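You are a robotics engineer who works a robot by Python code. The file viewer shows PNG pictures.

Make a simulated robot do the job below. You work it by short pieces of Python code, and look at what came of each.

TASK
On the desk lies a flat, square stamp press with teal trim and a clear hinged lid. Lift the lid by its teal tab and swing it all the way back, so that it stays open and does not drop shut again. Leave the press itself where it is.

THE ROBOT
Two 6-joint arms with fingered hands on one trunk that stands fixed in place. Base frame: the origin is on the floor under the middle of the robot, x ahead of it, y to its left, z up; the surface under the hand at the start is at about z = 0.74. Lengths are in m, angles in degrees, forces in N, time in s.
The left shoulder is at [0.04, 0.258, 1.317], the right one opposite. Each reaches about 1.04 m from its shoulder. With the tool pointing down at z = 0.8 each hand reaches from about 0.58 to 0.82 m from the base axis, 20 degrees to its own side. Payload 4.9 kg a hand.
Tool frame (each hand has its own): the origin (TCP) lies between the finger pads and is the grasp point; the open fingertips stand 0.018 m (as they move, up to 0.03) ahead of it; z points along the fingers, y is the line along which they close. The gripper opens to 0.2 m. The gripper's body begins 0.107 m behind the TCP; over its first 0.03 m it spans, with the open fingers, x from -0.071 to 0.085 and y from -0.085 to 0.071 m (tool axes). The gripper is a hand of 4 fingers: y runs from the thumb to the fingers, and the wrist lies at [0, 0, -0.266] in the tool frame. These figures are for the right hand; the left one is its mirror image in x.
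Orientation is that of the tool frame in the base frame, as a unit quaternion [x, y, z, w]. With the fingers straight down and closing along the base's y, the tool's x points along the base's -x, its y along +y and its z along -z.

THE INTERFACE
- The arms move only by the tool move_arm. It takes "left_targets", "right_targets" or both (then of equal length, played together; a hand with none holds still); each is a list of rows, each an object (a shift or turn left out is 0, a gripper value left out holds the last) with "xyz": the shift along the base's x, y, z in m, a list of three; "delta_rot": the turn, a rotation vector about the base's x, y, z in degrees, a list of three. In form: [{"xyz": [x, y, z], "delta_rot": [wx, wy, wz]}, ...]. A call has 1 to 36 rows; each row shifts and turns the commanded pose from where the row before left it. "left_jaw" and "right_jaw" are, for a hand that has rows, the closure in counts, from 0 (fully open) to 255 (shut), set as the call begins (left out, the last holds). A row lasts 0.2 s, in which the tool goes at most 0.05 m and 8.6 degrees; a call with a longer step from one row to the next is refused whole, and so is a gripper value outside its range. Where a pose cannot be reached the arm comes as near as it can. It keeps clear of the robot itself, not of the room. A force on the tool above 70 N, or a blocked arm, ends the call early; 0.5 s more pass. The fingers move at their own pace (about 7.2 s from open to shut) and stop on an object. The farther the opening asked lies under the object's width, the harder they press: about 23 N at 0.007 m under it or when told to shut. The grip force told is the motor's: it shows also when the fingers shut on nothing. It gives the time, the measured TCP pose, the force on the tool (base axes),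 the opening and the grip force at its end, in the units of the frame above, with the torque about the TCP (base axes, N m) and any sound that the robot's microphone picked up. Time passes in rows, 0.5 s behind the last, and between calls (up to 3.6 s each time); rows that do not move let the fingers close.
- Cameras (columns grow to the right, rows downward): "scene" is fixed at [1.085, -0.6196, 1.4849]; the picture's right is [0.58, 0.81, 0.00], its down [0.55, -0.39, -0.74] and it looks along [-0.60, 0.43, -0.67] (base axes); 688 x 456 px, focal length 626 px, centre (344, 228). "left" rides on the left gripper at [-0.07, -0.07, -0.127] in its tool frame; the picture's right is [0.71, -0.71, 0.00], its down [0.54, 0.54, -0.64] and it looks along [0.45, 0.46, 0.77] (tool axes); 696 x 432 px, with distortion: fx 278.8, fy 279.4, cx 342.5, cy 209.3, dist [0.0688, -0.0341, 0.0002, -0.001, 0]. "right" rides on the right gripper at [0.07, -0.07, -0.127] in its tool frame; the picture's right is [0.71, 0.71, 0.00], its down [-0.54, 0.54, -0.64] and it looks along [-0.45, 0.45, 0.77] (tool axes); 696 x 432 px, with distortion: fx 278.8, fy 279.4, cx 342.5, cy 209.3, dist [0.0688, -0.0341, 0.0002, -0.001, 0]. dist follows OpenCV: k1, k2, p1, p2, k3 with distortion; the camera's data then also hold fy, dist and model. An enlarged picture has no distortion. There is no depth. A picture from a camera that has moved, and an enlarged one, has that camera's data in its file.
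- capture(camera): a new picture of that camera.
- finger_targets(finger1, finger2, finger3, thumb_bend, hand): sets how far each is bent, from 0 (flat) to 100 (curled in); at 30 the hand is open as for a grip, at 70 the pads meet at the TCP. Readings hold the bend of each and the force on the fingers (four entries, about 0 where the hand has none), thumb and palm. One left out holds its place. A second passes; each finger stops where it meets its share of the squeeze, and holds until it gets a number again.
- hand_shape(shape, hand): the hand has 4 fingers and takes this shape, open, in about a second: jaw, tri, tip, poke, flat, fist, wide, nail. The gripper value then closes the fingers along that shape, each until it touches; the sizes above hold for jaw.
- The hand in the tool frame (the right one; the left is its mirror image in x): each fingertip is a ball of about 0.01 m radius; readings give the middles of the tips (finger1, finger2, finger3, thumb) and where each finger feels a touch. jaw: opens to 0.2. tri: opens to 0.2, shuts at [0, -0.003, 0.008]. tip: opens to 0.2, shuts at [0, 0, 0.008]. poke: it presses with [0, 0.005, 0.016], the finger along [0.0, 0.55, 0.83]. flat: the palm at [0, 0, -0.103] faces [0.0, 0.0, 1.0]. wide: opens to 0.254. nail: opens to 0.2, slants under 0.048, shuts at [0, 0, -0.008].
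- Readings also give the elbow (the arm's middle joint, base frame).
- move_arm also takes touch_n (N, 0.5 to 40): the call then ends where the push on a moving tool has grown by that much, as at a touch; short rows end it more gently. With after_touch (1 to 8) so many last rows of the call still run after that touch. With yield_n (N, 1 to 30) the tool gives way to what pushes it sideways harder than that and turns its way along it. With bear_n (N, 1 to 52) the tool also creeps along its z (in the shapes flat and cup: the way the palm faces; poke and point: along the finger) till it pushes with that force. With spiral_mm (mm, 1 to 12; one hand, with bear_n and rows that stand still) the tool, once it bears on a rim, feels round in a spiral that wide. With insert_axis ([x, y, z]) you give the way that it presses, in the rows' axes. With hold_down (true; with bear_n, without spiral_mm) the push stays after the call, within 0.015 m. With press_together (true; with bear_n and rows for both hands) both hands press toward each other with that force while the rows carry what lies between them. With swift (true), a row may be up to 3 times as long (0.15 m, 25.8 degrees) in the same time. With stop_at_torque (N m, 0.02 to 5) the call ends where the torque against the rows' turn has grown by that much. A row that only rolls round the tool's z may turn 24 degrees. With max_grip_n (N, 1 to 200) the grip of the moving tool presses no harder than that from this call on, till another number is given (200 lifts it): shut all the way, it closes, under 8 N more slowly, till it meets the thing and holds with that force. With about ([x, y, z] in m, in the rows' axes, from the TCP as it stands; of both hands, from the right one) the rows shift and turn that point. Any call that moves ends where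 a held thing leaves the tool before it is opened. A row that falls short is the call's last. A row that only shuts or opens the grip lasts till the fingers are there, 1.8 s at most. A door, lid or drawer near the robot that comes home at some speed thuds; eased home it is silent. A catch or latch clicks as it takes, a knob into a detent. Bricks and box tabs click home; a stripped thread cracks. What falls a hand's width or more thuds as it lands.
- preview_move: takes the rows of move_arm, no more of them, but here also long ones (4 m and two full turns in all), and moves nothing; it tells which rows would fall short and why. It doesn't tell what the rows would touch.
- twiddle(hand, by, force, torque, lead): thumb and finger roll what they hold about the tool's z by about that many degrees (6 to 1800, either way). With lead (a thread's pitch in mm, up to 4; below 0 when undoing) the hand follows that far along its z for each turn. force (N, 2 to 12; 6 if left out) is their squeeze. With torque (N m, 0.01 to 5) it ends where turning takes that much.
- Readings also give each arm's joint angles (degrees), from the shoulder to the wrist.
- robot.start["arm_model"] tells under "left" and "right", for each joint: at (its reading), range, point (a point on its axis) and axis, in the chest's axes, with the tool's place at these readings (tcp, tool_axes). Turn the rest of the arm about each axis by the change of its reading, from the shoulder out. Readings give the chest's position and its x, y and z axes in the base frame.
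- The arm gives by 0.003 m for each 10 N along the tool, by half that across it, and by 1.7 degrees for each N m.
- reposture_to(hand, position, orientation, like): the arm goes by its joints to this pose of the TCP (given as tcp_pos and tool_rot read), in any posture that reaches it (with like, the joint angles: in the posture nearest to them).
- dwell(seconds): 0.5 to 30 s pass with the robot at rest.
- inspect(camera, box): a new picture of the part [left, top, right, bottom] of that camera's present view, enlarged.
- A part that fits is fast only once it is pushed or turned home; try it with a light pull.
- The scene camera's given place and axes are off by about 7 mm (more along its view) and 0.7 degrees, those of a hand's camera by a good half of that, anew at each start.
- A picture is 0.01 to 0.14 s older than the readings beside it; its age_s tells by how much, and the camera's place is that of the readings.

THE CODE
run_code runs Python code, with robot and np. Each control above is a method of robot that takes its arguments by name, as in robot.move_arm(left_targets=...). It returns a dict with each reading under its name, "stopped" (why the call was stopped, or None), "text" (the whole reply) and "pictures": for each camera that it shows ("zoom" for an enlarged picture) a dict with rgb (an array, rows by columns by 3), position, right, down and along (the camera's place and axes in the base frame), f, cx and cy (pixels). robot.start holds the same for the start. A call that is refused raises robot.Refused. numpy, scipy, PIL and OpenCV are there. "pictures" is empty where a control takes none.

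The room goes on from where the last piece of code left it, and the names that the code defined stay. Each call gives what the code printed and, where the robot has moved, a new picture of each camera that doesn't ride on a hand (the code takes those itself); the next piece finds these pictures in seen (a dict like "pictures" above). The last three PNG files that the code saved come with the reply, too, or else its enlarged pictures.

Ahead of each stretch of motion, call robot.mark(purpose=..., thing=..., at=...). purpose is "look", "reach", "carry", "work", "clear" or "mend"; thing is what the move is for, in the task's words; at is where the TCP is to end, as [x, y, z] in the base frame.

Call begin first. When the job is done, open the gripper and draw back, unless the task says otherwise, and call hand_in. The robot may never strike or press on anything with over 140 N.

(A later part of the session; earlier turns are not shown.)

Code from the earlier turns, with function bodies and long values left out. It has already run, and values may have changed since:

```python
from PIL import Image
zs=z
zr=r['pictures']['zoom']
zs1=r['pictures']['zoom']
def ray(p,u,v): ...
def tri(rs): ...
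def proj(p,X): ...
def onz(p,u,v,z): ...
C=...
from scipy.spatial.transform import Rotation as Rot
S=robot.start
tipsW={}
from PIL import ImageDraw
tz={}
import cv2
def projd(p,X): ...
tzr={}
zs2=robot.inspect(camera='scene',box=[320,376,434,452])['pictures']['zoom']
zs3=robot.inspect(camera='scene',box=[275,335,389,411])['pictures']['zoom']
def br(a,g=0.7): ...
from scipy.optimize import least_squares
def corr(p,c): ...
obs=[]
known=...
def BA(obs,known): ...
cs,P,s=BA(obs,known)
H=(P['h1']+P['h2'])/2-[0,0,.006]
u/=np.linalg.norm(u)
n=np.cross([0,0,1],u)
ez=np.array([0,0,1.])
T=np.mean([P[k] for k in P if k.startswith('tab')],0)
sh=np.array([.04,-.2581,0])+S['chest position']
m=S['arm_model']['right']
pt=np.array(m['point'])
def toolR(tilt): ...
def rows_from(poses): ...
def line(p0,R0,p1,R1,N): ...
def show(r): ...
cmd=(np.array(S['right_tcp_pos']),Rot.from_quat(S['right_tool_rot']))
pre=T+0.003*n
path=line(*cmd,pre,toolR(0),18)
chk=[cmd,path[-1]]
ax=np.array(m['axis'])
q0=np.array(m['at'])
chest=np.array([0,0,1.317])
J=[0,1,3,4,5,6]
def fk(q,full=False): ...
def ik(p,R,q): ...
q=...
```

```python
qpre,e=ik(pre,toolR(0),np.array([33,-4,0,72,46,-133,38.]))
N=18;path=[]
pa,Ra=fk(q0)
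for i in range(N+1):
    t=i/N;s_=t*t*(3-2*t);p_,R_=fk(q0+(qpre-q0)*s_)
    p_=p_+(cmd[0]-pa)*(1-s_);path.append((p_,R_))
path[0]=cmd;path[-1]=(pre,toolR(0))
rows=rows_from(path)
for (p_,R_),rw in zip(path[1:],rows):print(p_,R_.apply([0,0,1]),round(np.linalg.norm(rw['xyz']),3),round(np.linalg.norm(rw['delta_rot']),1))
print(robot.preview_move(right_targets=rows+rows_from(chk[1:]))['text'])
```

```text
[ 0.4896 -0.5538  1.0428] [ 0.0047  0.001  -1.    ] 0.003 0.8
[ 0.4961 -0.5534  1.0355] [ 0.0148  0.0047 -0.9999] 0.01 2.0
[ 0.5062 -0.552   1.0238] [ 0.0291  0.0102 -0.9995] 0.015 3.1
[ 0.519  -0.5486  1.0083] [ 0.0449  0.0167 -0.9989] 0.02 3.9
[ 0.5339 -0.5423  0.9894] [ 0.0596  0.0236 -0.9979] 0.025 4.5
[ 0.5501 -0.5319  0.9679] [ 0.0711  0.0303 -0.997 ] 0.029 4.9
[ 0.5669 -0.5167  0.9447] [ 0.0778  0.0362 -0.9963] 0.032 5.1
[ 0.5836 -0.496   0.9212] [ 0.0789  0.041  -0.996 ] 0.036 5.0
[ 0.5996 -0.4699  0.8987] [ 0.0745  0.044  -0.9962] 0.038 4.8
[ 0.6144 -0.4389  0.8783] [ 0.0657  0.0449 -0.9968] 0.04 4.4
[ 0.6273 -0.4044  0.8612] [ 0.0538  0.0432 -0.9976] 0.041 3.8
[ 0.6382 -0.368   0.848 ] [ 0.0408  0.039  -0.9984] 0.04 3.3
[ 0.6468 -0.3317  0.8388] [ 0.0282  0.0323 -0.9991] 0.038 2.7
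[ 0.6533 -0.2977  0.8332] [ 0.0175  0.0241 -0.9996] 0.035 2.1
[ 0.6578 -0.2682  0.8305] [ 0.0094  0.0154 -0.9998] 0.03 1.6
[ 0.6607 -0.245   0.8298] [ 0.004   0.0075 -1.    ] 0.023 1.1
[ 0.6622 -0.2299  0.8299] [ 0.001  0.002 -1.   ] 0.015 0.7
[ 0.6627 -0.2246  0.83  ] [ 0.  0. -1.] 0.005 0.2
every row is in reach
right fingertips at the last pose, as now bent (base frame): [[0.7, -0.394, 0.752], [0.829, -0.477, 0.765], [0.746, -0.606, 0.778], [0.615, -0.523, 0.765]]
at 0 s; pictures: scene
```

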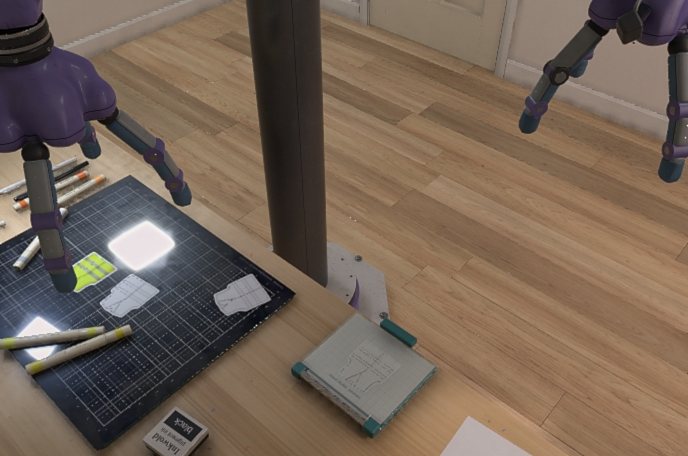

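```python
robot.mark(purpose='reach',thing='teal tab of the stamp press lid',at=pre.tolist())
r=robot.hand_shape(shape='tip',hand='right');print(r['right_fingertips'],r['right_bend'])
r=robot.move_arm(right_targets=rows,right_jaw=148);cmd=path[-1];show(r);r1=r
print(r['text'])
p1=robot.capture(camera='right')['pictures']['right'];Image.fromarray(p1['rgb']).resize((1392,864),Image.LANCZOS).save('r1.png')
```

```text
[[0.1438, 0.0006, -0.0116], [0.0003, 0.1093, 0.0084], [-0.1446, 0.0002, -0.0119], [0.0001, -0.1101, 0.0076]] [0.0, 30.0, 0.0, 30.0]
stopped None
t 5.0
right_tcp_pos [0.6615, -0.2249, 0.8303]
right_tool_rot [0.627, 0.779, 0.001, -0.002]
right_wrist_force [-0.8, 0.1, 0.3]
right_torque [0.04, 0.03, 0.01]
right_width 0.0826
right_finger_force 0.0
right_shape tip
right_bend [0.0, 53.0, 0.0, 54.0]
right_finger forces [0.1, 0.1, 0.0, 0.1, 0.0, 0.1]
right_fingertips [[0.1427, 0.0003, -0.0108], [0.0001, 0.0521, 0.0079], [-0.1432, 0.0006, -0.0108], [0.0001, -0.0513, 0.008]]
right_joint angles [32.9, -3.5, 0.0, 72.5, 46.5, -133.5, 38.2]
right_elbow [0.2703, -0.2351, 1.021]
right joints allow a turn about the tool's z of [130.0, -210.0]
t: 5.0
left_tcp_pos: [0.7532, 0.0069, 1.0943]
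left_tool_rot: [0.221, 0.975, 0.001, 0.0]
left_wrist_force: [0.7, 0.4, -0.9]
left_torque: [0.01, -0.03, -0.02]
left_width: 0.1997
left_finger_force: 0.0
left_shape: jaw
left_bend: [30.0, 30.0, 30.0, 30.0]
left_finger forces: [0.0, 0.0, 0.0, 0.0, 0.0, 0.0]
left_fingertips: [[-0.1107, 0.0006, 0.0084], [0.0006, 0.1103, 0.0081], [0.1106, 0.0005, 0.0075], [0.0005, -0.1105, 0.0075]]
left_joint angles: [75.1, -20.2, 0.0, 33.5, 49.3, -141.0, 137.0]
left_elbow: [0.386, 0.1284, 1.2587]
right_tcp_pos: [0.6615, -0.2249, 0.8303]
right_tool_rot: [0.627, 0.779, 0.001, -0.002]
right_wrist_force: [-0.8, 0.1, 0.3]
right_torque: [0.04, 0.03, 0.01]
right_width: 0.0826
right_finger_force: 0.0
right_shape: tip
right_bend: [0.0, 53.0, 0.0, 54.0]
right_finger forces: [0.1, 0.1, 0.0, 0.1, 0.0, 0.1]
right_fingertips: [[0.1427, 0.0003, -0.0108], [0.0001, 0.0521, 0.0079], [-0.1432, 0.0006, -0.0108], [0.0001, -0.0513, 0.008]]
right_joint angles: [32.9, -3.5, 0.0, 72.5, 46.5, -133.5, 38.2]
right_elbow: [0.2703, -0.2351, 1.021]
right joints allow a turn about the tool's z of: [130.0, -210.0]
chest position: [0.0002, 0.0007, 1.3179]
chest axes: [[1.0, 0.0, 0.0], [0.0, 1.0, 0.0], [0.0, 0.0, 1.0]]
at 5 s; pictures: scene, r1.png
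```

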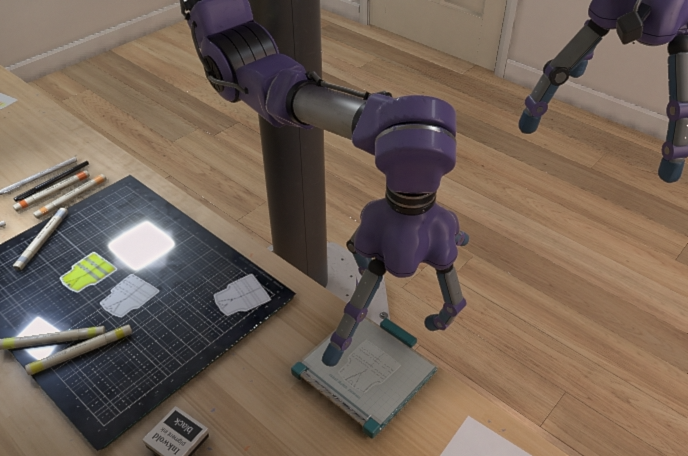

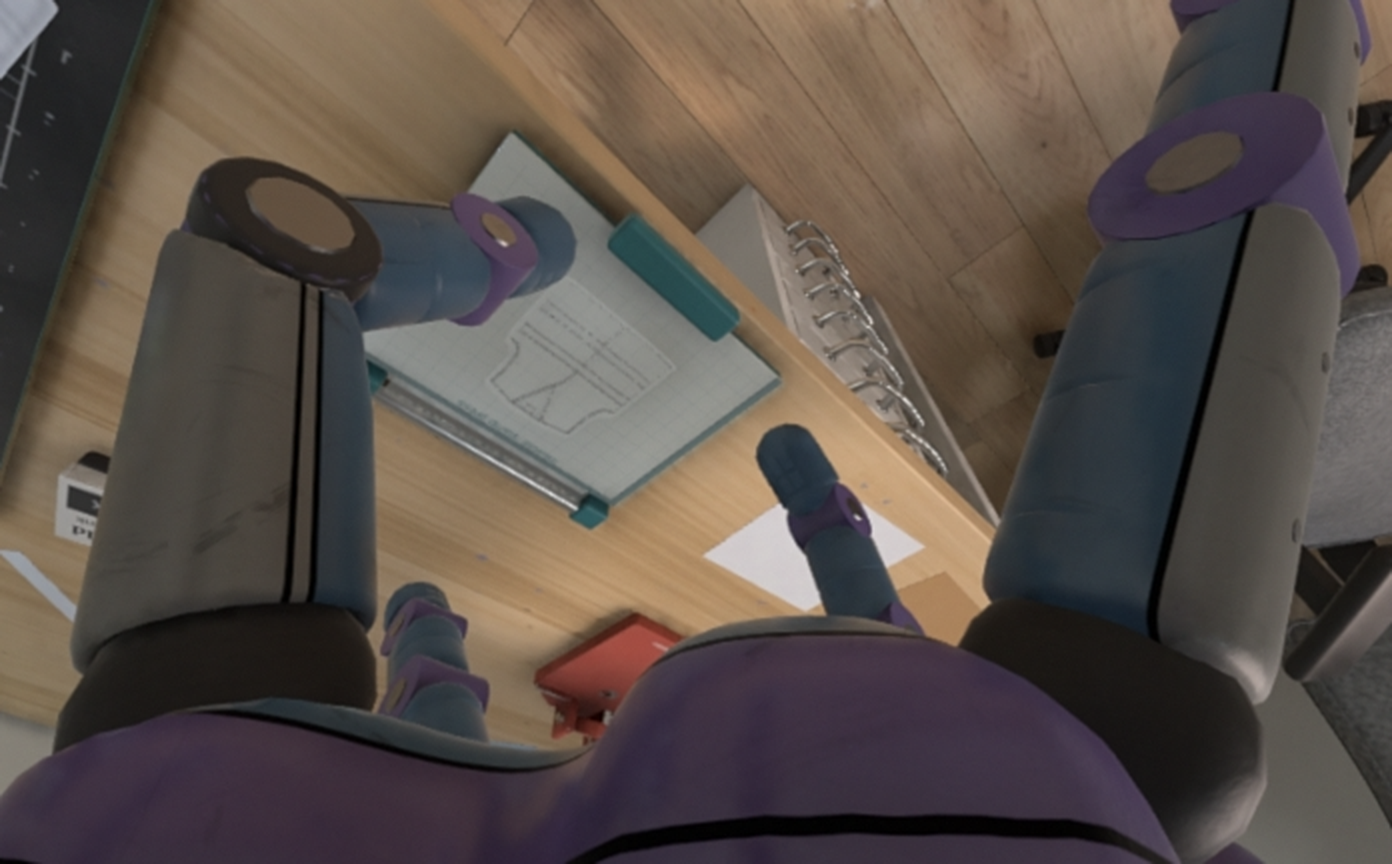

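```python
za=robot.inspect(camera='right',box=[285,95,401,167+12])['pictures']['zoom'];print(za['rgb'].shape)
zb=robot.inspect(camera='right',box=[175,150,365,268])['pictures']['zoom'];print(zb['rgb'].shape)
zc=robot.inspect(camera='scene',box=[355,285,469,361])['pictures']['zoom']
def sv(p,nm,g=0.75):
    a=p['rgb'];im=Image.fromarray(br(a,g)).resize((a.shape[1]*2,a.shape[0]*2),Image.LANCZOS);im.save(nm);return im
sv(za,'za.png');sv(zb,'zb.png');sv(zc,'zc.png')
```

```text
(434, 696, 3)
(434, 696, 3)
at 5 s; pictures: za.png, zb.png, zc.png
```

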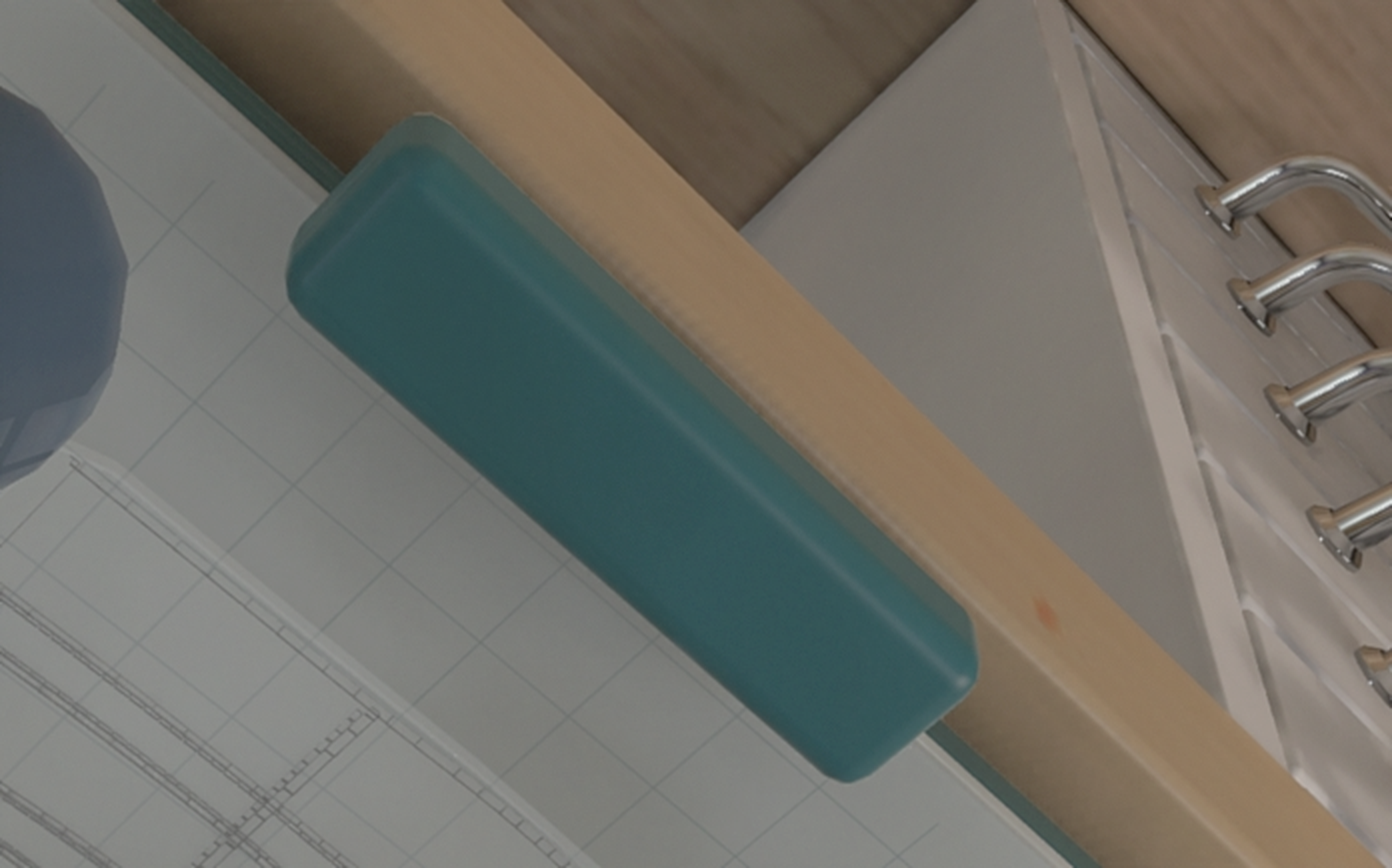

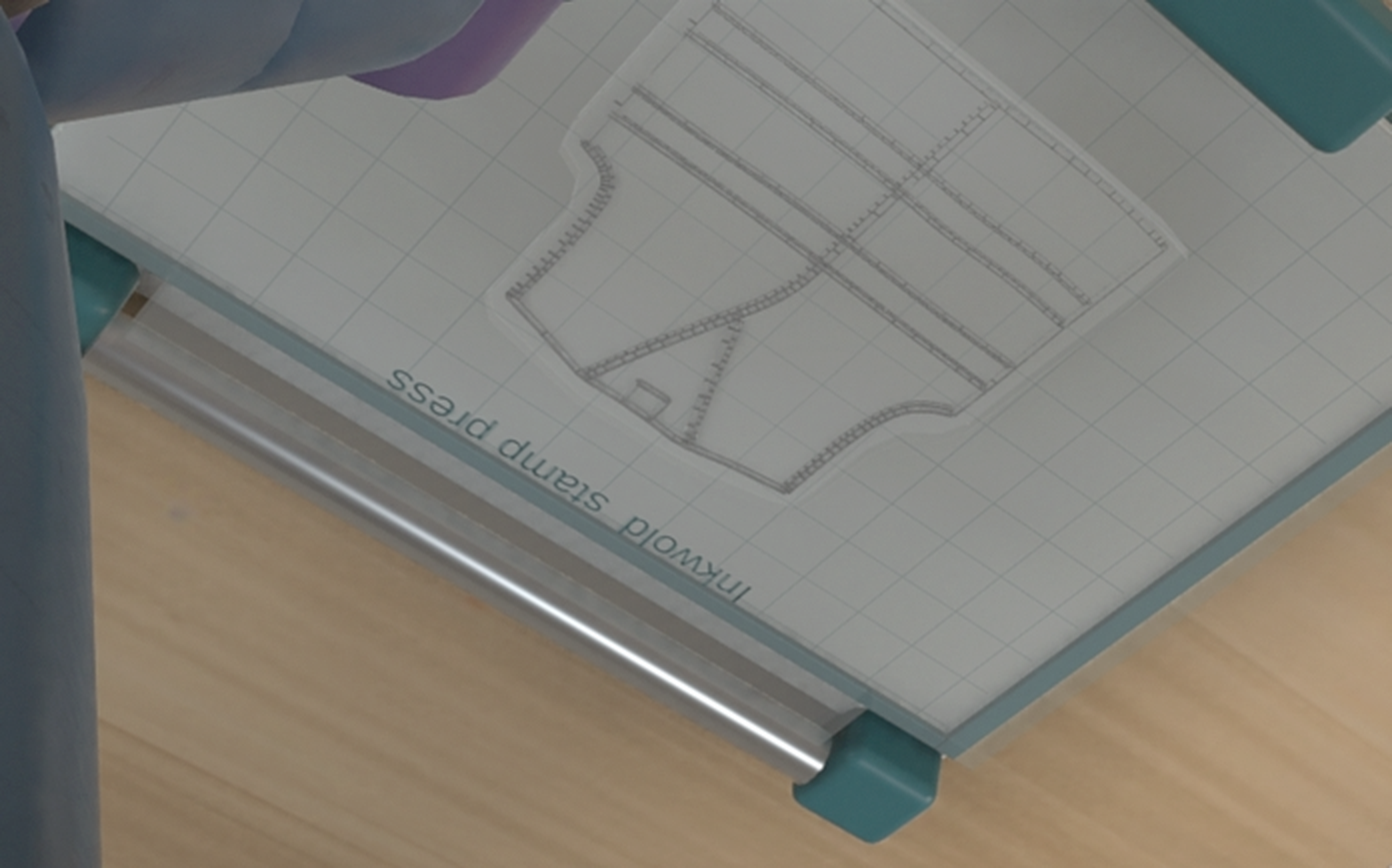

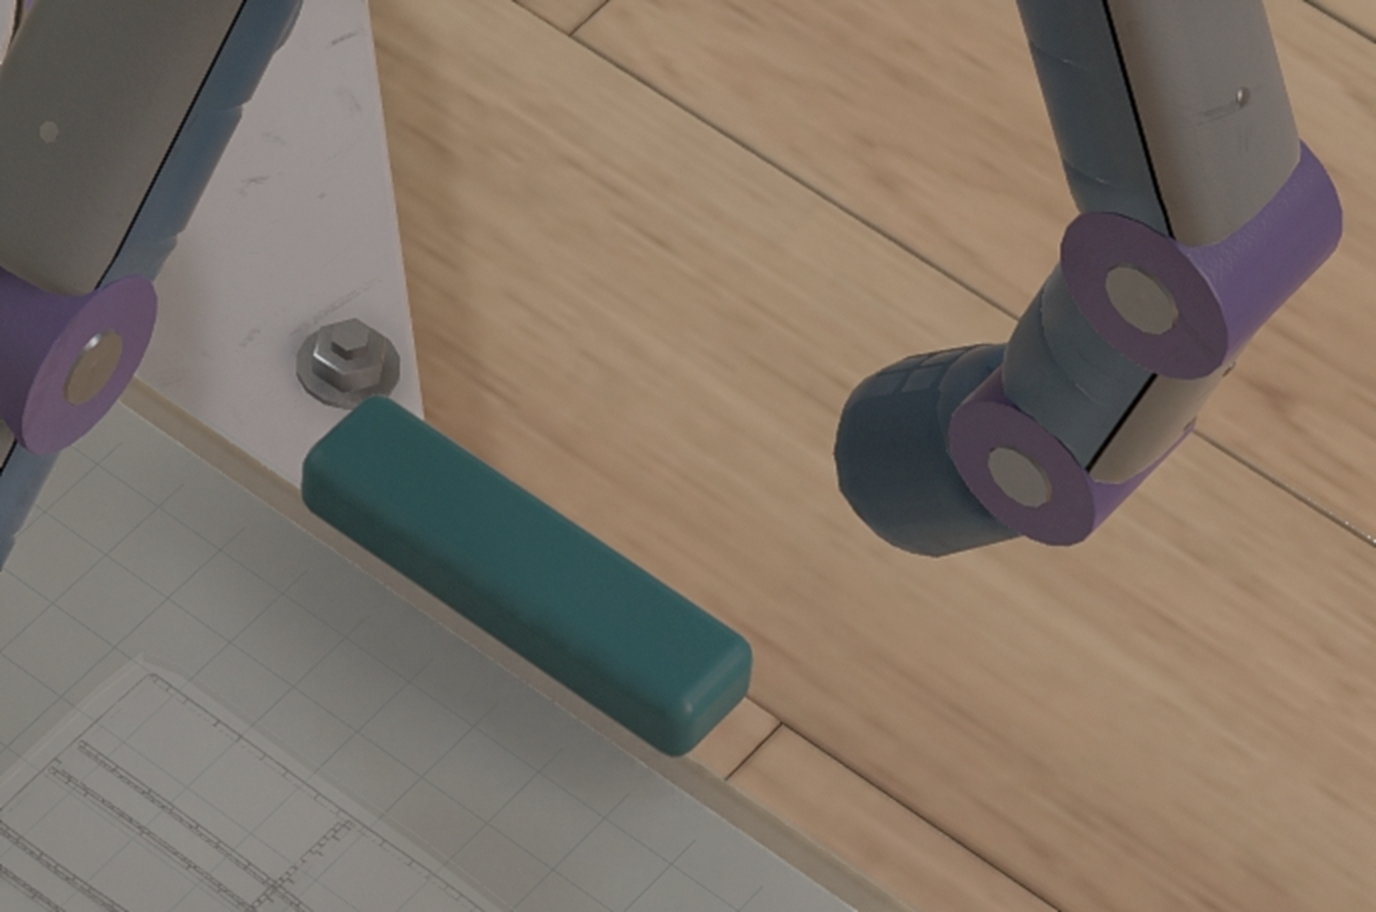

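```python
obs=[o for o in obs if o[2][:2] in('ve','sh','ba')]
def add(nm,s=1,**kw):
    for k,uv in kw.items():
        p=globals()[k];uv=np.array(uv)/2
        if k=='zr':uv[1]*=868/864
        obs.append(('s' if k.startswith('zs') or k=='zc' else 'r',p,nm,uv,s))
add('vestA',1.5,za=(72,462),zs1=(271,497),zs3=(1111,77))
add('vestB',1.5,zb=(1167,245),zs1=(657,779))
add('vm',2,za=(372,712),zb=(993,103),zs1=(466,644),zr=(818,500))
add('sh1',1.5,zb=(510,296),zs3=(785,442))
add('sh2',1.5,zb=(786,490),zs3=(1073,683),zs2=(533,190))
add('cr',2,za=(267,802),zb=(922,166),zs1=(395,708))
add('spot',1.5,zb=(179,514),zs3=(268,853),zr=(197,271))
add('spot2',2,zb=(478,601),zs2=(80,484))
R1=Rot.from_quat(r1['right_tool_rot']);p1t=np.array(r1['right_tcp_pos'])
known.append(('s',zc,p1t+R1.apply([0,.0515,.008]),(466,227),5))
cs,P2,s=BA(obs,known);print(cs,s.cost,s.fun[-18:])
for k in P2:print(k,P2[k])
def tealmask(p,seed):
    a=cv2.GaussianBlur(p['rgb'].astype(np.float32),(0,0),0.7);mk=((a[...,1]+a[...,2])/2>1.18*a[...,0]+1).astype(np.uint8)
    mk=cv2.morphologyEx(mk,cv2.MORPH_OPEN,cv2.getStructuringElement(cv2.MORPH_ELLIPSE,(19,19)))
    _,lb=cv2.connectedComponents(mk);return lb==lb[seed[1],seed[0]]
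phis=np.radians(np.arange(0,360,10));D=np.c_[np.cos(phis),np.sin(phis)]
def sup(mk):
    v_,u_=np.nonzero(mk);return (np.c_[u_+.5,v_+.5]@D.T).max(0)
sg=np.array([[a,b,c] for a in(-1,1) for b in(-1,1) for c in(-1,1)])
def boxsup(p,x):
    Rz=Rot.from_euler('z',x[7],degrees=True);X=x[:3]+Rz.apply(sg*(x[3:6]/2-x[6]));out=[]
    for Xi in X:
        d=Xi-p['position'];d/=np.linalg.norm(d);e1=np.cross(d,ez);e1/=np.linalg.norm(e1);e2=np.cross(d,e1)
        out+= [proj(p,Xi+x[6]*(a*e1+b*e2)) for a,b in D[::2]]
    return (np.array(out)@D.T).max(0)
views=[(corr(za,cs['r']),sup(tealmask(za,(320,230)))),(corr(zs1,cs['s']),sup(tealmask(zs1,(320,195)))),(corr(zr,cs['r']),sup(tealmask(zr,(505,270))))]
f=lambda x:np.concatenate([boxsup(p,x)-su for p,su in views])
ft=least_squares(f,np.r_[T-[0,0,.005],.06,.016,.01,.002,12.3],x_scale=[.001]*7+[1],loss='soft_l1');print(ft.x,np.abs(ft.fun).mean(),np.abs(ft.fun).max());tab=ft.x
```

```text
{'s': array([-0.0016, -0.0053,  0.0004, -0.0043, -0.0048, -0.0015]), 'r': array([ 0.0007,  0.0021, -0.0025, -0.0048,  0.0028, -0.0019])} 8.58391605060917 [-0.4557  0.6171 -0.3075 -0.1696  0.5429  0.352  -0.0866  0.0271  0.0565
 -0.1631 -0.2624 -0.7067  0.1456 -0.0314  1.0461  0.165  -1.1821 -1.144 ]
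base [ 0.5918 -0.2487  0.7458]
cr [ 0.6764 -0.2746  0.7467]
sh1 [ 0.6634 -0.3307  0.7471]
sh2 [ 0.7082 -0.3226  0.7467]
spot [ 0.6691 -0.4061  0.738 ]
spot2 [ 0.705  -0.3824  0.7383]
vestA [ 0.6429 -0.268   0.7468]
vestB [ 0.7023 -0.2558  0.7466]
vm [ 0.674  -0.2618  0.7467]
[ 0.6636 -0.2273  0.7585  0.0601  0.0156  0.0112  0.004  13.1402] 1.1538217622737248 4.059296241362972
at 5 s; pictures: none, as the robot has not moved
```

```python
ZR,ZA,ZB=[corr(p,cs['r']) for p in(zr,za,zb)];ZS,ZS1,ZS2,ZS3=[corr(p,cs['s']) for p in(zs,zs1,zs2,zs3)]
def t2(*a):
    x,e=tri([ray(p,uv[0]/2,uv[1]/2*(868/864 if p is ZR else 1)) for p,uv in a]);return x,np.round(e,4)
L1,e1=t2((ZR,(1133,228)),(ZS1,(152,127)));L2,e2=t2((ZR,(847,767)),(ZS1,(1119,790)));L3,e3=t2((ZR,(331,723)),(ZS2,(775,562)),(ZB,(963,769)))
print(L1,e1,L2,e2,L3,e3)
u=L2-L1;u[2]=0;u/=np.linalg.norm(u);n=np.cross(ez,u);print(np.degrees(np.arctan2(u[1],u[0])))
Tc=tab[:3]
loc=lambda X:np.array([(X-Tc)@u,(X-Tc)@n,X[2]])
print(loc(L1),loc(L2),loc(L3))
print('blocks',loc(t2((ZR,(440,203)),(ZS3,(290,392)))[0]),loc(t2((ZR,(275,697)),(ZS2,(622,592)),(ZB,(866,808)))[0]))
# rod edges: rays tangent to the rod
E=[(ZR,(392,240)),(ZR,(258,650)),(ZR,(433,250)),(ZR,(295,660)),(ZS3,(318,500)),(ZS3,(850,905)),(ZS2,(518,598)),(ZS2,(5,190)),(ZB,(90,378)),(ZB,(795,778))]
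def fr(x):
    r=[]
    for p,uv in E:
        o,d=ray(p,uv[0]/2,uv[1]/2*(868/864 if p is ZR else 1));w=np.cross(d,u);w/=np.linalg.norm(w)
        c=Tc+x[0]*n;c[2]=x[1];r.append((abs((c-o)@w)-x[2])*1000)
    return r
fr_=least_squares(fr,[-.138,.75,.004],x_scale=.001);print(fr_.x,fr_.fun)
H=Tc+fr_.x[0]*n;H[2]=fr_.x[1];print(H)
for nm,uv in [('ink',(329,164)),('ink',(296,166)),('red',(349,252)),('red',(290,251)),('paper',(378,253))]:
    und=cv2.undistortPoints(np.array([[uv]],float),np.array([[278.8,0,342.5],[0,279.4,209.3],[0,0,1]]),np.array(pic0_right['dist'])).ravel()
    X=onz(corr(pic0_right,cs['r']),und[0]*278.8+342.5,und[1]*279.4+209.3,0.755 if nm=='ink' else .739);print(nm,X,loc(X))
```

```text
[ 0.591  -0.2478  0.7517] [0.0002 0.0002] [ 0.7373 -0.2152  0.7526] [0.0005 0.0005] [ 0.763  -0.3319  0.7533] [0.0002 0.0007 0.0009]
12.57724955721469
[-0.0754 -0.0042  0.7517] [ 0.0745 -0.0042  0.7526] [ 0.0742 -0.1237  0.7533]
blocks [-0.0667 -0.1382  0.7548] [ 0.0661 -0.1385  0.756 ]
[-0.1399  0.7518  0.004 ] [-0.1039  0.2786  0.0552 -0.0495  0.5577 -1.3572  0.1307  0.5076  0.3436
 -0.3628]
[ 0.6941 -0.3639  0.7518]
ink [ 0.6423 -0.5227  0.755 ] [-0.0852 -0.2837  0.755 ]
ink [ 0.6656 -0.5757  0.755 ] [-0.0739 -0.3405  0.755 ]
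red [ 0.8636 -0.4026  0.739 ] [ 0.157  -0.2146  0.739 ]
red [ 0.9065 -0.5344  0.739 ] [ 0.1702 -0.3526  0.739 ]
paper [ 0.8437 -0.3367  0.739 ] [ 0.1519 -0.146   0.739 ]
at 5 s; pictures: none, as the robot has not moved
```

```python
H=Tc-0.139*n;H[2]=0.751
G0=Tc+0.0038*n;G0[2]=0.7595
Rg=toolR(0);pg=G0-Rg.apply([0,0,.008])
cmd=(p1t+[.0003,0,0],cmd[1])
path=line(*cmd,pg,Rg,8)
robot.mark(purpose='reach',thing='teal tab of the stamp press lid',at=pg.tolist())
r=robot.move_arm(right_targets=rows_from(path),right_jaw=165);cmd=path[-1];show(r);r2=r;print(pg)
zd=robot.inspect(camera='right',box=[250,95,450,255])['pictures']['zoom']
ze=robot.inspect(camera='scene',box=[340,290,454,366])['pictures']['zoom']
sv(zd,'zd.png');sv(ze,'ze.png')
```

```text
stopped None
t 7.1
right_tcp_pos [0.6626, -0.2232, 0.7677]
right_tool_rot [0.627, 0.779, 0.002, -0.002]
right_wrist_force [-0.4, -0.4, -0.5]
right_torque [0.02, 0.01, -0.01]
right_width 0.07
right_finger_force 0.1
right_shape tip
right_bend [0.0, 56.0, 0.0, 56.0]
right_finger forces [0.0, 0.1, 0.1, 0.1, 0.1, 0.0]
right_fingertips [[0.1462, 0.0006, -0.0129], [0.0002, 0.0441, 0.0082], [-0.1459, 0.0003, -0.013], [-0.0003, -0.0453, 0.0079]]
right_joint angles [31.8, -3.3, 0.0, 65.1, 38.2, -119.6, 29.8]
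right_elbow [0.2633, -0.2366, 1.0138]
right joints allow a turn about the tool's z of [140.0, -200.0]
[ 0.6628 -0.2236  0.7675]
at 7 s; pictures: scene, zd.png, ze.png
```

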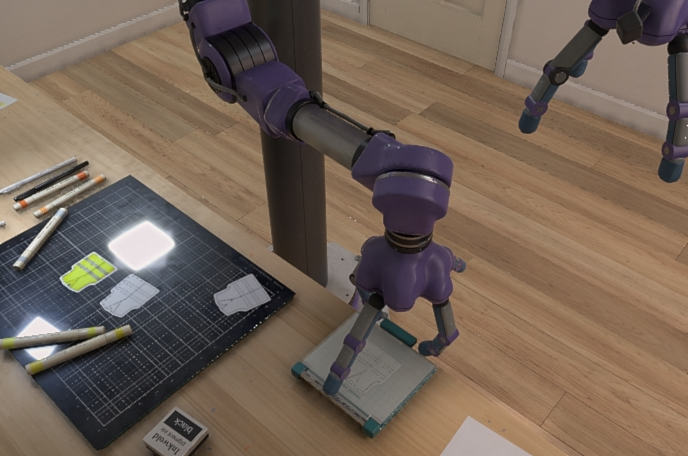

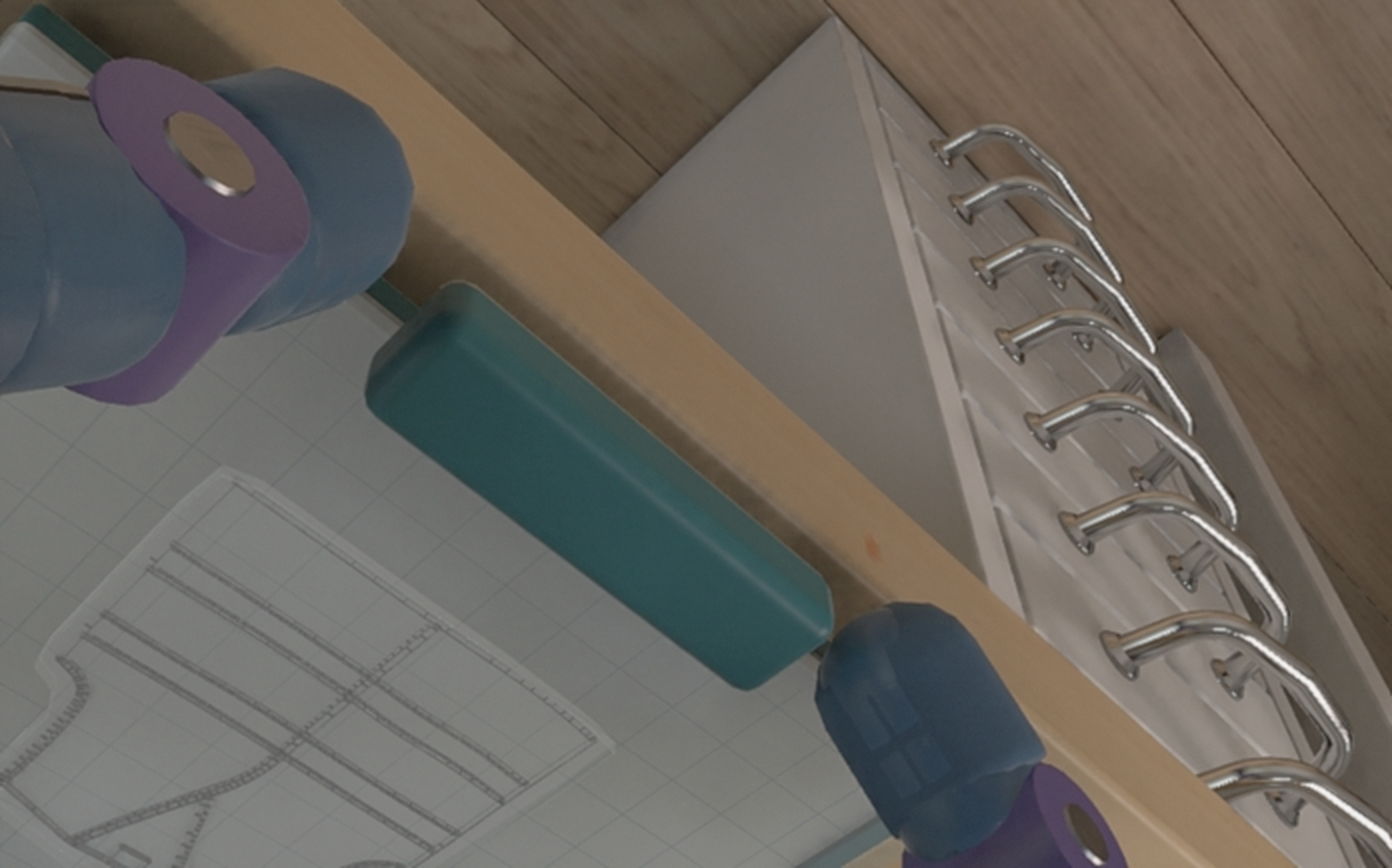

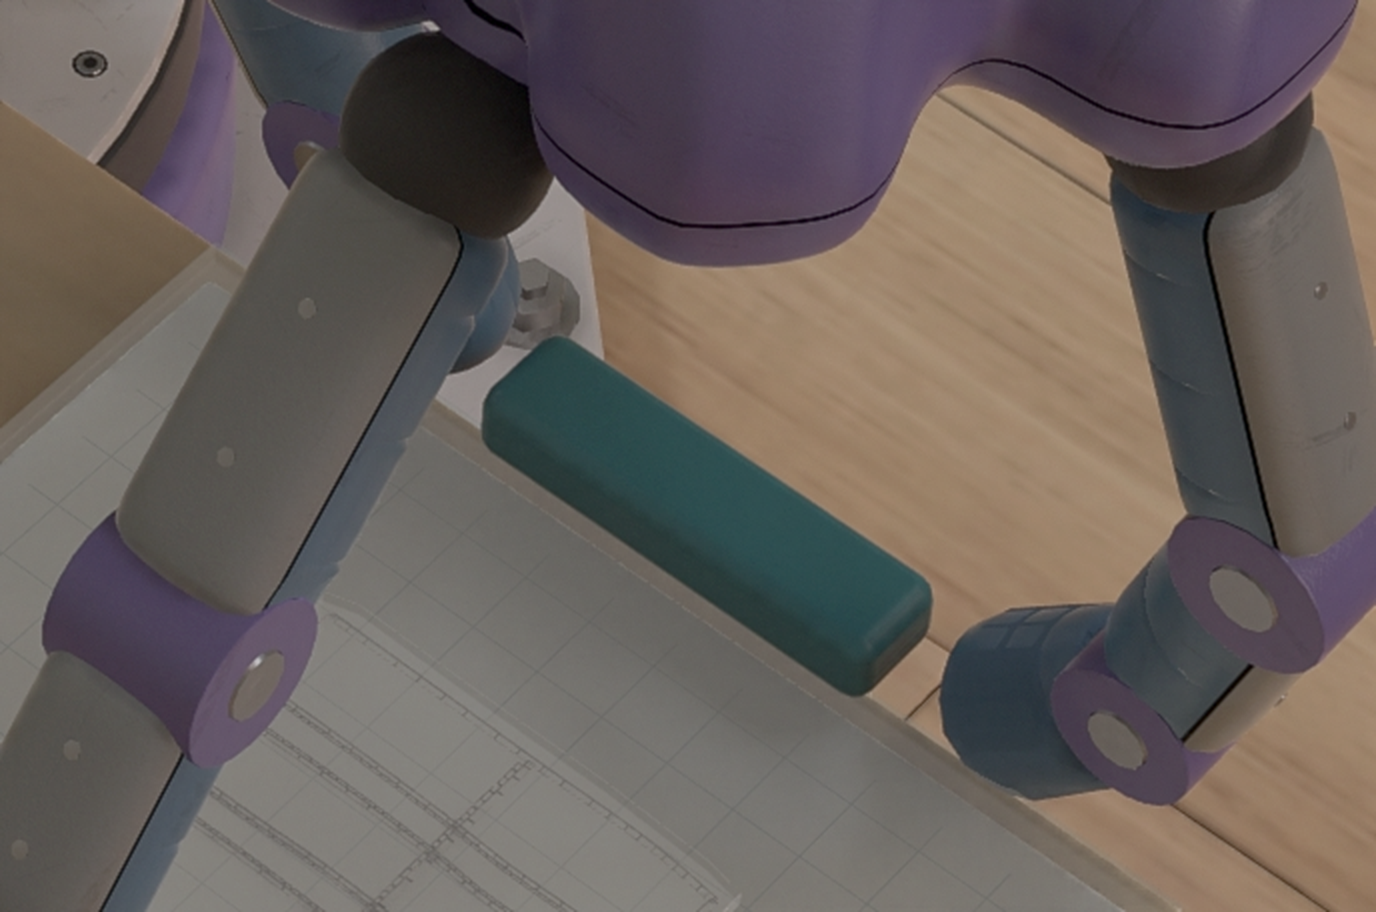

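```python
def lidT(th,H_=None):
    H_=H if H_ is None else H_
    Rl=Rot.from_rotvec(u*np.radians(th));return lambda X:H_+Rl.apply(X-H)
def overlay(p,cam,r,th,nm):
    q=corr(p,cs[cam]);im=sv(p,nm);d=ImageDraw.Draw(im);F=lidT(th)
    X=[F(Tc+a*u*.03+b*n*.0076+c*ez*.0054) for a,b,c in sg]
    for i in range(8):
        for j in range(i):
            if np.sum(sg[i]!=sg[j])==1:d.line([*(2*proj(q,X[i])),*(2*proj(q,X[j]))],fill='yellow')
    d.line([*(2*proj(q,F(L1))),*(2*proj(q,F(L2)))],fill='cyan')
    d.line([*(2*proj(q,H-.075*u)),*(2*proj(q,H+.075*u))],fill='lime')
    Rt=Rot.from_quat(r['right_tool_rot']);w=r['right_width']/2+.01
    for sgn in(1,-1):
        c3=np.array(r['right_tcp_pos'])+Rt.apply([0,sgn*w,.008]);c=2*proj(q,c3);rad=2*q['f']*.01/((c3-q['position'])@q['along'])
        d.ellipse([c[0]-rad,c[1]-rad,c[0]+rad,c[1]+rad],outline='red')
        c=2*proj(q,np.array(r['right_tcp_pos'])+Rt.apply([0,sgn*.03,.008]));d.ellipse([c[0]-3,c[1]-3,c[0]+3,c[1]+3],fill='red')
    im.save(nm)
overlay(zd,'r',r2,0,'zd.png');overlay(ze,'s',r2,0,'ze.png')
```

```text
at 7 s; pictures: zd.png, ze.png
```

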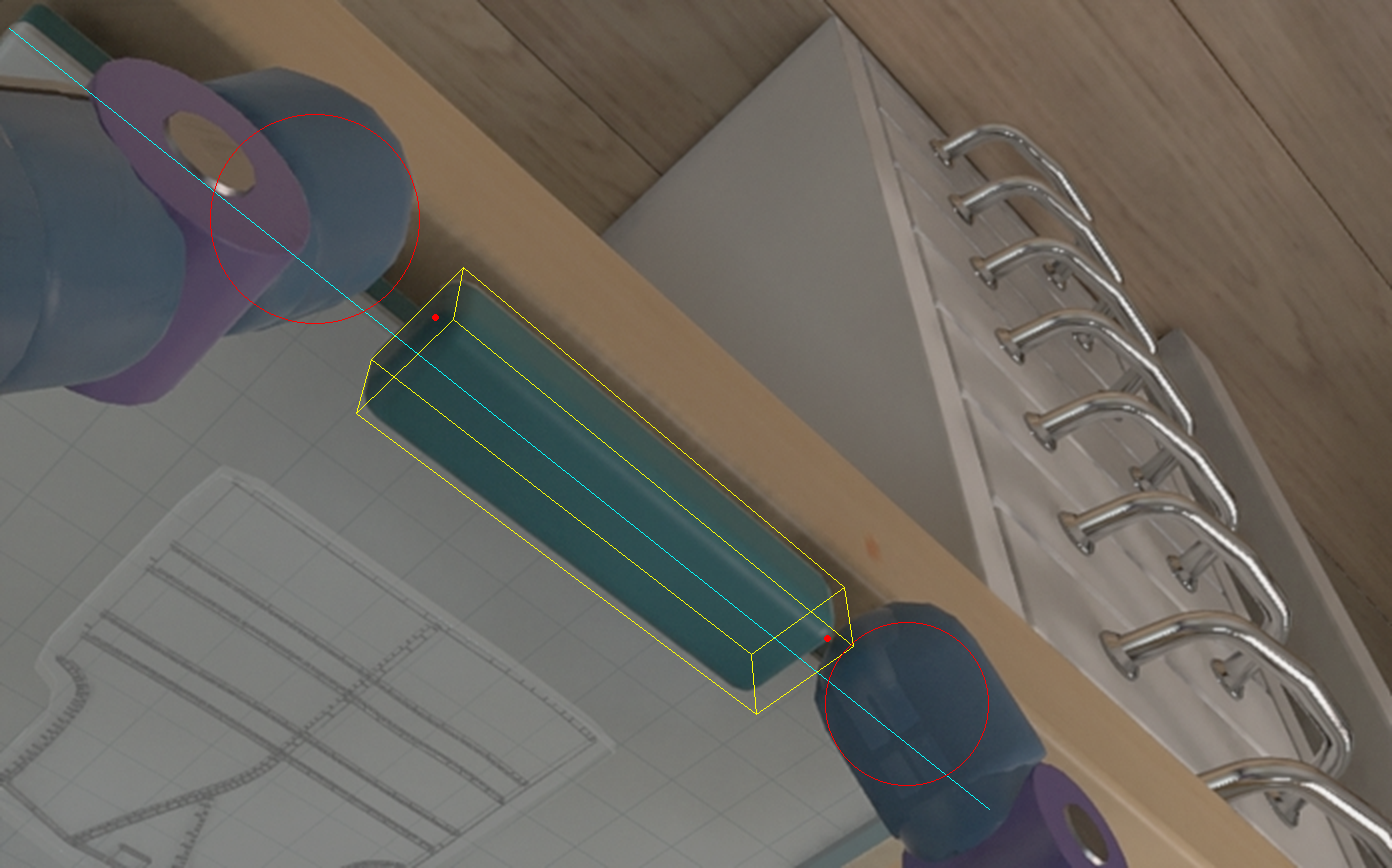

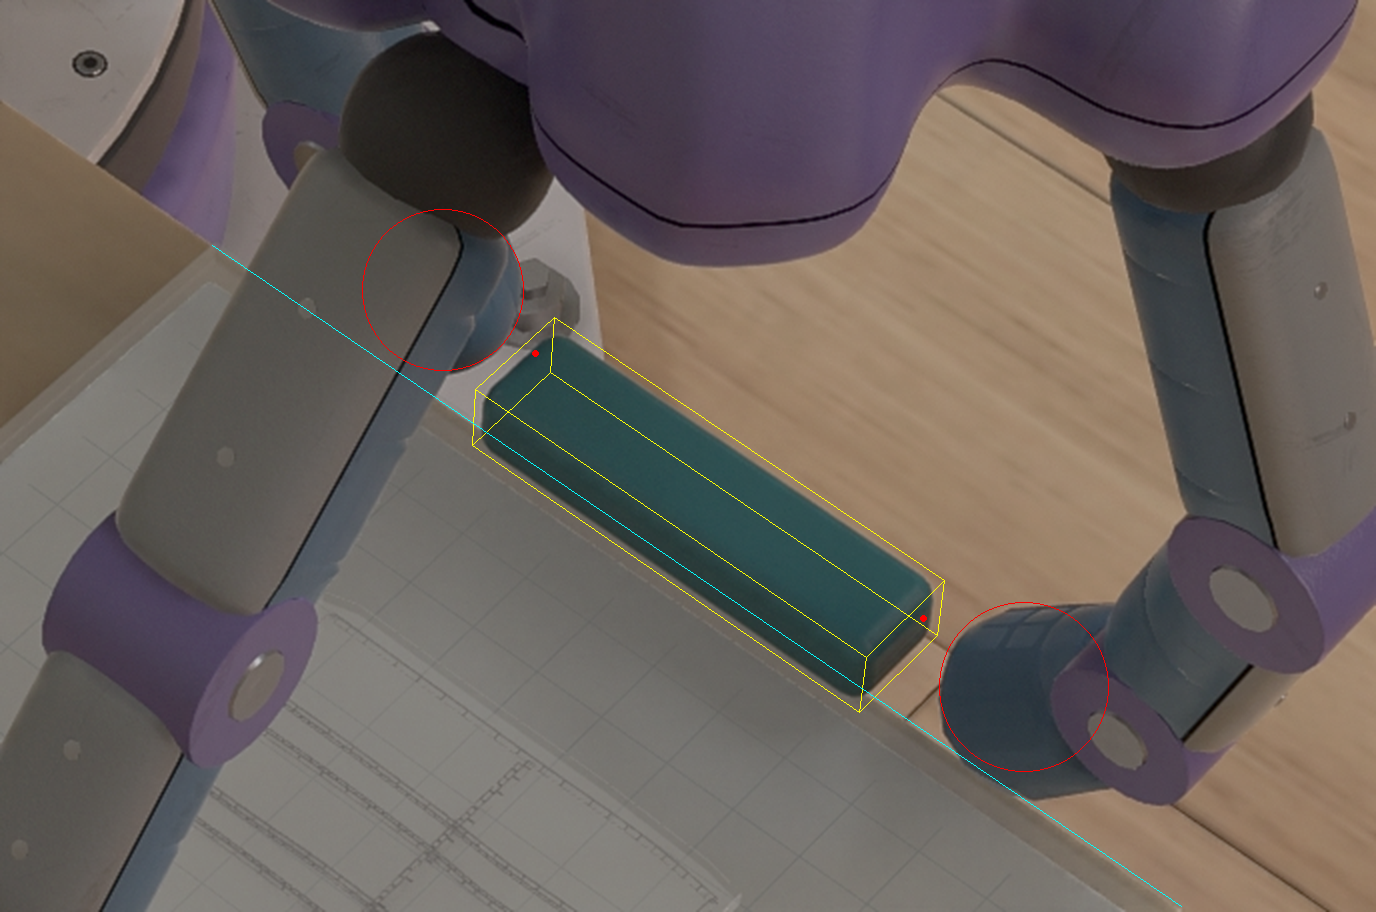

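```python
robot.mark(purpose='reach',thing='teal tab of the stamp press lid',at=pg.tolist())
r=robot.move_arm(right_targets=[{'xyz':[0,0,0]}],right_jaw=255,max_grip_n=5);show(r);r3=r
zd=robot.inspect(camera='right',box=[250,95,450,255])['pictures']['zoom']
ze=robot.inspect(camera='scene',box=[340,290,454,366])['pictures']['zoom']
overlay(zd,'r',r,0,'zd.png');overlay(ze,'s',r,0,'ze.png')
```

```text
stopped None
t 8.4
right_tcp_pos [0.6628, -0.2233, 0.7677]
right_tool_rot [0.627, 0.779, 0.002, -0.002]
right_wrist_force [-0.4, 0.4, 0.2]
right_mean force [-0.07, 0.19, -0.02]
right_torque [0.01, 0.0, -0.03]
right_width 0.0546
right_finger_force 4.6
right_shape tip
right_bend [12.0, 59.0, 12.0, 59.0]
right_finger forces [0.1, 5.4, 0.0, 0.0, 5.0, 0.1]
right_fingertips [[0.1351, -0.0002, -0.0054], [0.0006, 0.0385, 0.0079], [-0.1355, -0.0003, -0.0051], [0.0002, -0.0364, 0.0082]]
right_touch [None, [0.0, 0.0313, 0.0088], None, [-0.0005, -0.0304, 0.0079]]
right_joint angles [31.8, -3.3, 0.0, 65.1, 38.1, -119.6, 29.8]
right_elbow [0.2633, -0.2366, 1.0138]
right joints allow a turn about the tool's z of [140.0, -200.0]
at 8 s; pictures: scene, zd.png, ze.png
```

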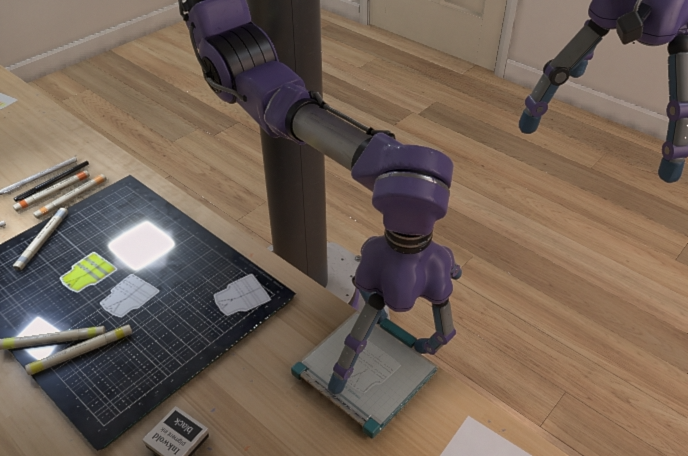

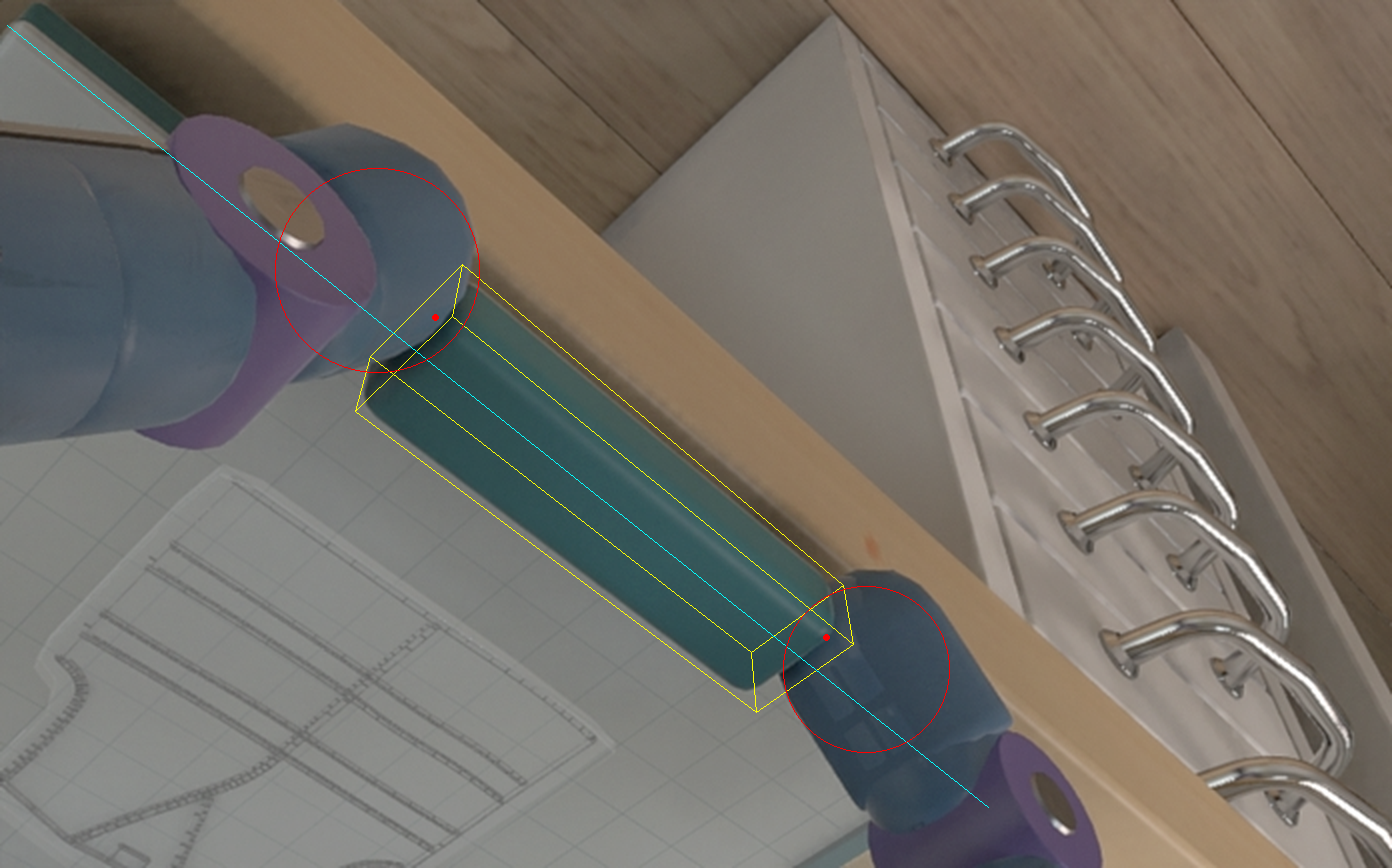

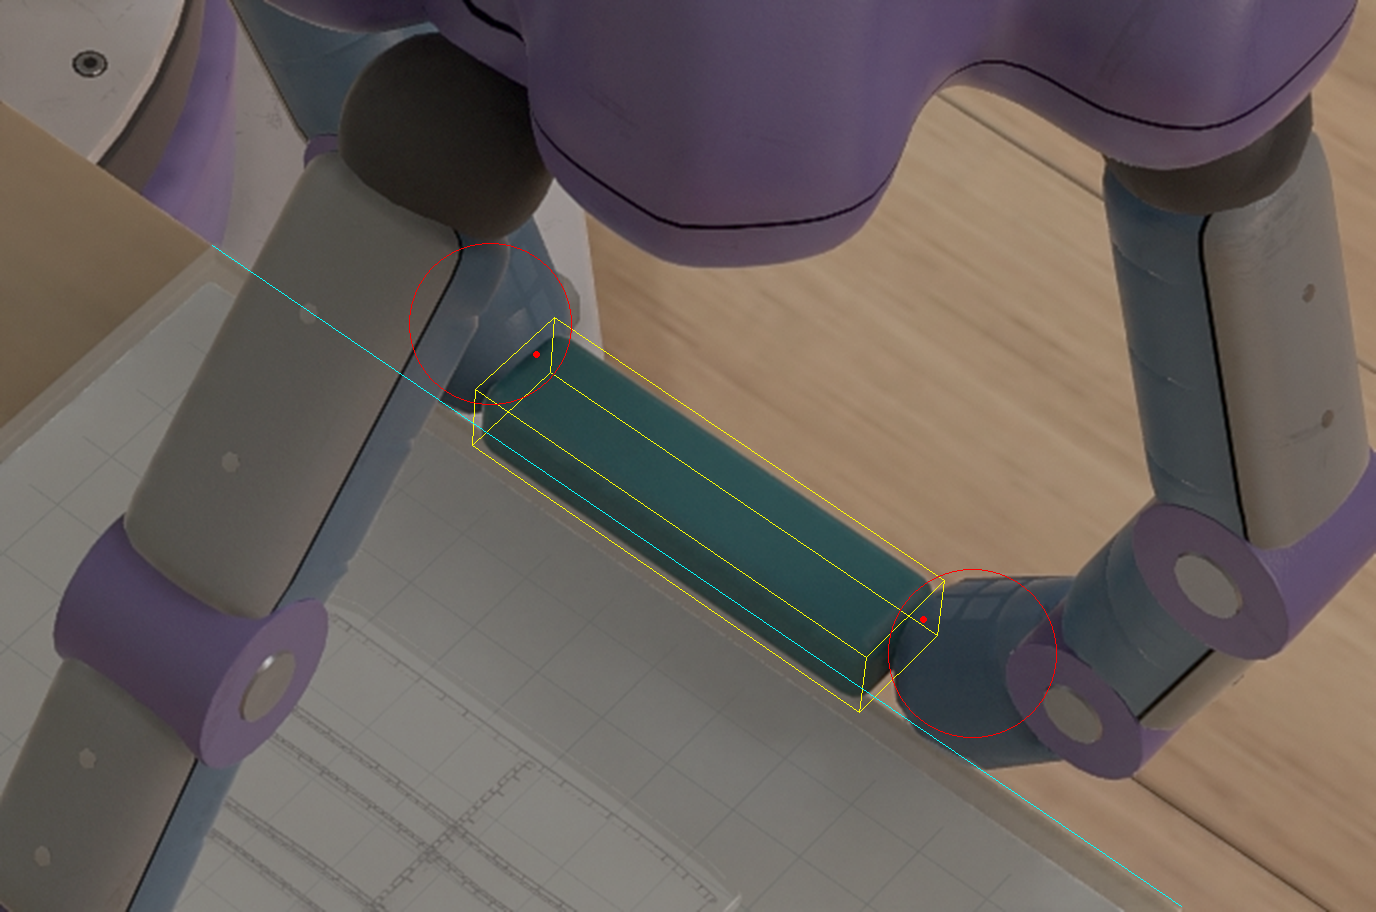

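```python
def arcpose(th,tilt=0,roll=0,dr=0):
    G=lidT(th)(G0+dr*n);Rk=Rot.from_rotvec(-n*np.radians(roll))*toolR(tilt)
    return (G-Rk.apply([0,0,.008]),Rk)
def ease(a,b,N,ramp=3):
    w=np.minimum(1,np.minimum(np.arange(N)+.7,N-np.arange(N)-.3)/ramp);return a+(b-a)*np.r_[0,np.cumsum(w)]/w.sum()
path=[cmd]+[arcpose(t) for t in ease(0,30,9)[1:]]
robot.mark(purpose='work',thing='lid of the stamp press, by its teal tab',at=path[-1][0].tolist())
r=robot.move_arm(right_targets=rows_from(path));cmd=path[-1];show(r);print(cmd[0])
zd=robot.inspect(camera='right',box=[250,95,450,255])['pictures']['zoom']
ze=robot.inspect(camera='scene',box=[250,270,480,450])['pictures']['zoom']
overlay(zd,'r',r,30,'zd.png');overlay(ze,'s',r,30,'ze.png')
```

```text
stopped None
t 10.5
right_tcp_pos [0.6687, -0.2455, 0.8396]
right_tool_rot [0.628, 0.778, 0.004, -0.003]
right_wrist_force [-0.8, 0.6, -0.5]
right_torque [0.07, -0.04, -0.07]
right_width 0.0537
right_finger_force 4.8
right_shape tip
right_bend [22.0, 59.0, 22.0, 59.0]
right_finger forces [0.0, 7.3, 0.0, 0.0, 8.3, 0.0]
right_fingertips [[0.1217, -0.0003, 0.0027], [0.0004, 0.0384, 0.0093], [-0.122, 0.0002, 0.0033], [0.0002, -0.0364, 0.0082]]
right_touch [None, [-0.0008, 0.0323, 0.0118], None, [-0.0018, -0.0334, 0.0121]]
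right_joint angles [34.3, -1.0, 0.0, 71.6, 49.5, -134.3, 38.1]
right_elbow [0.2776, -0.2512, 1.0266]
right joints allow a turn about the tool's z of [130.0, -210.0]
[ 0.6679 -0.2464  0.8378]
at 11 s; pictures: scene, zd.png, ze.png
```

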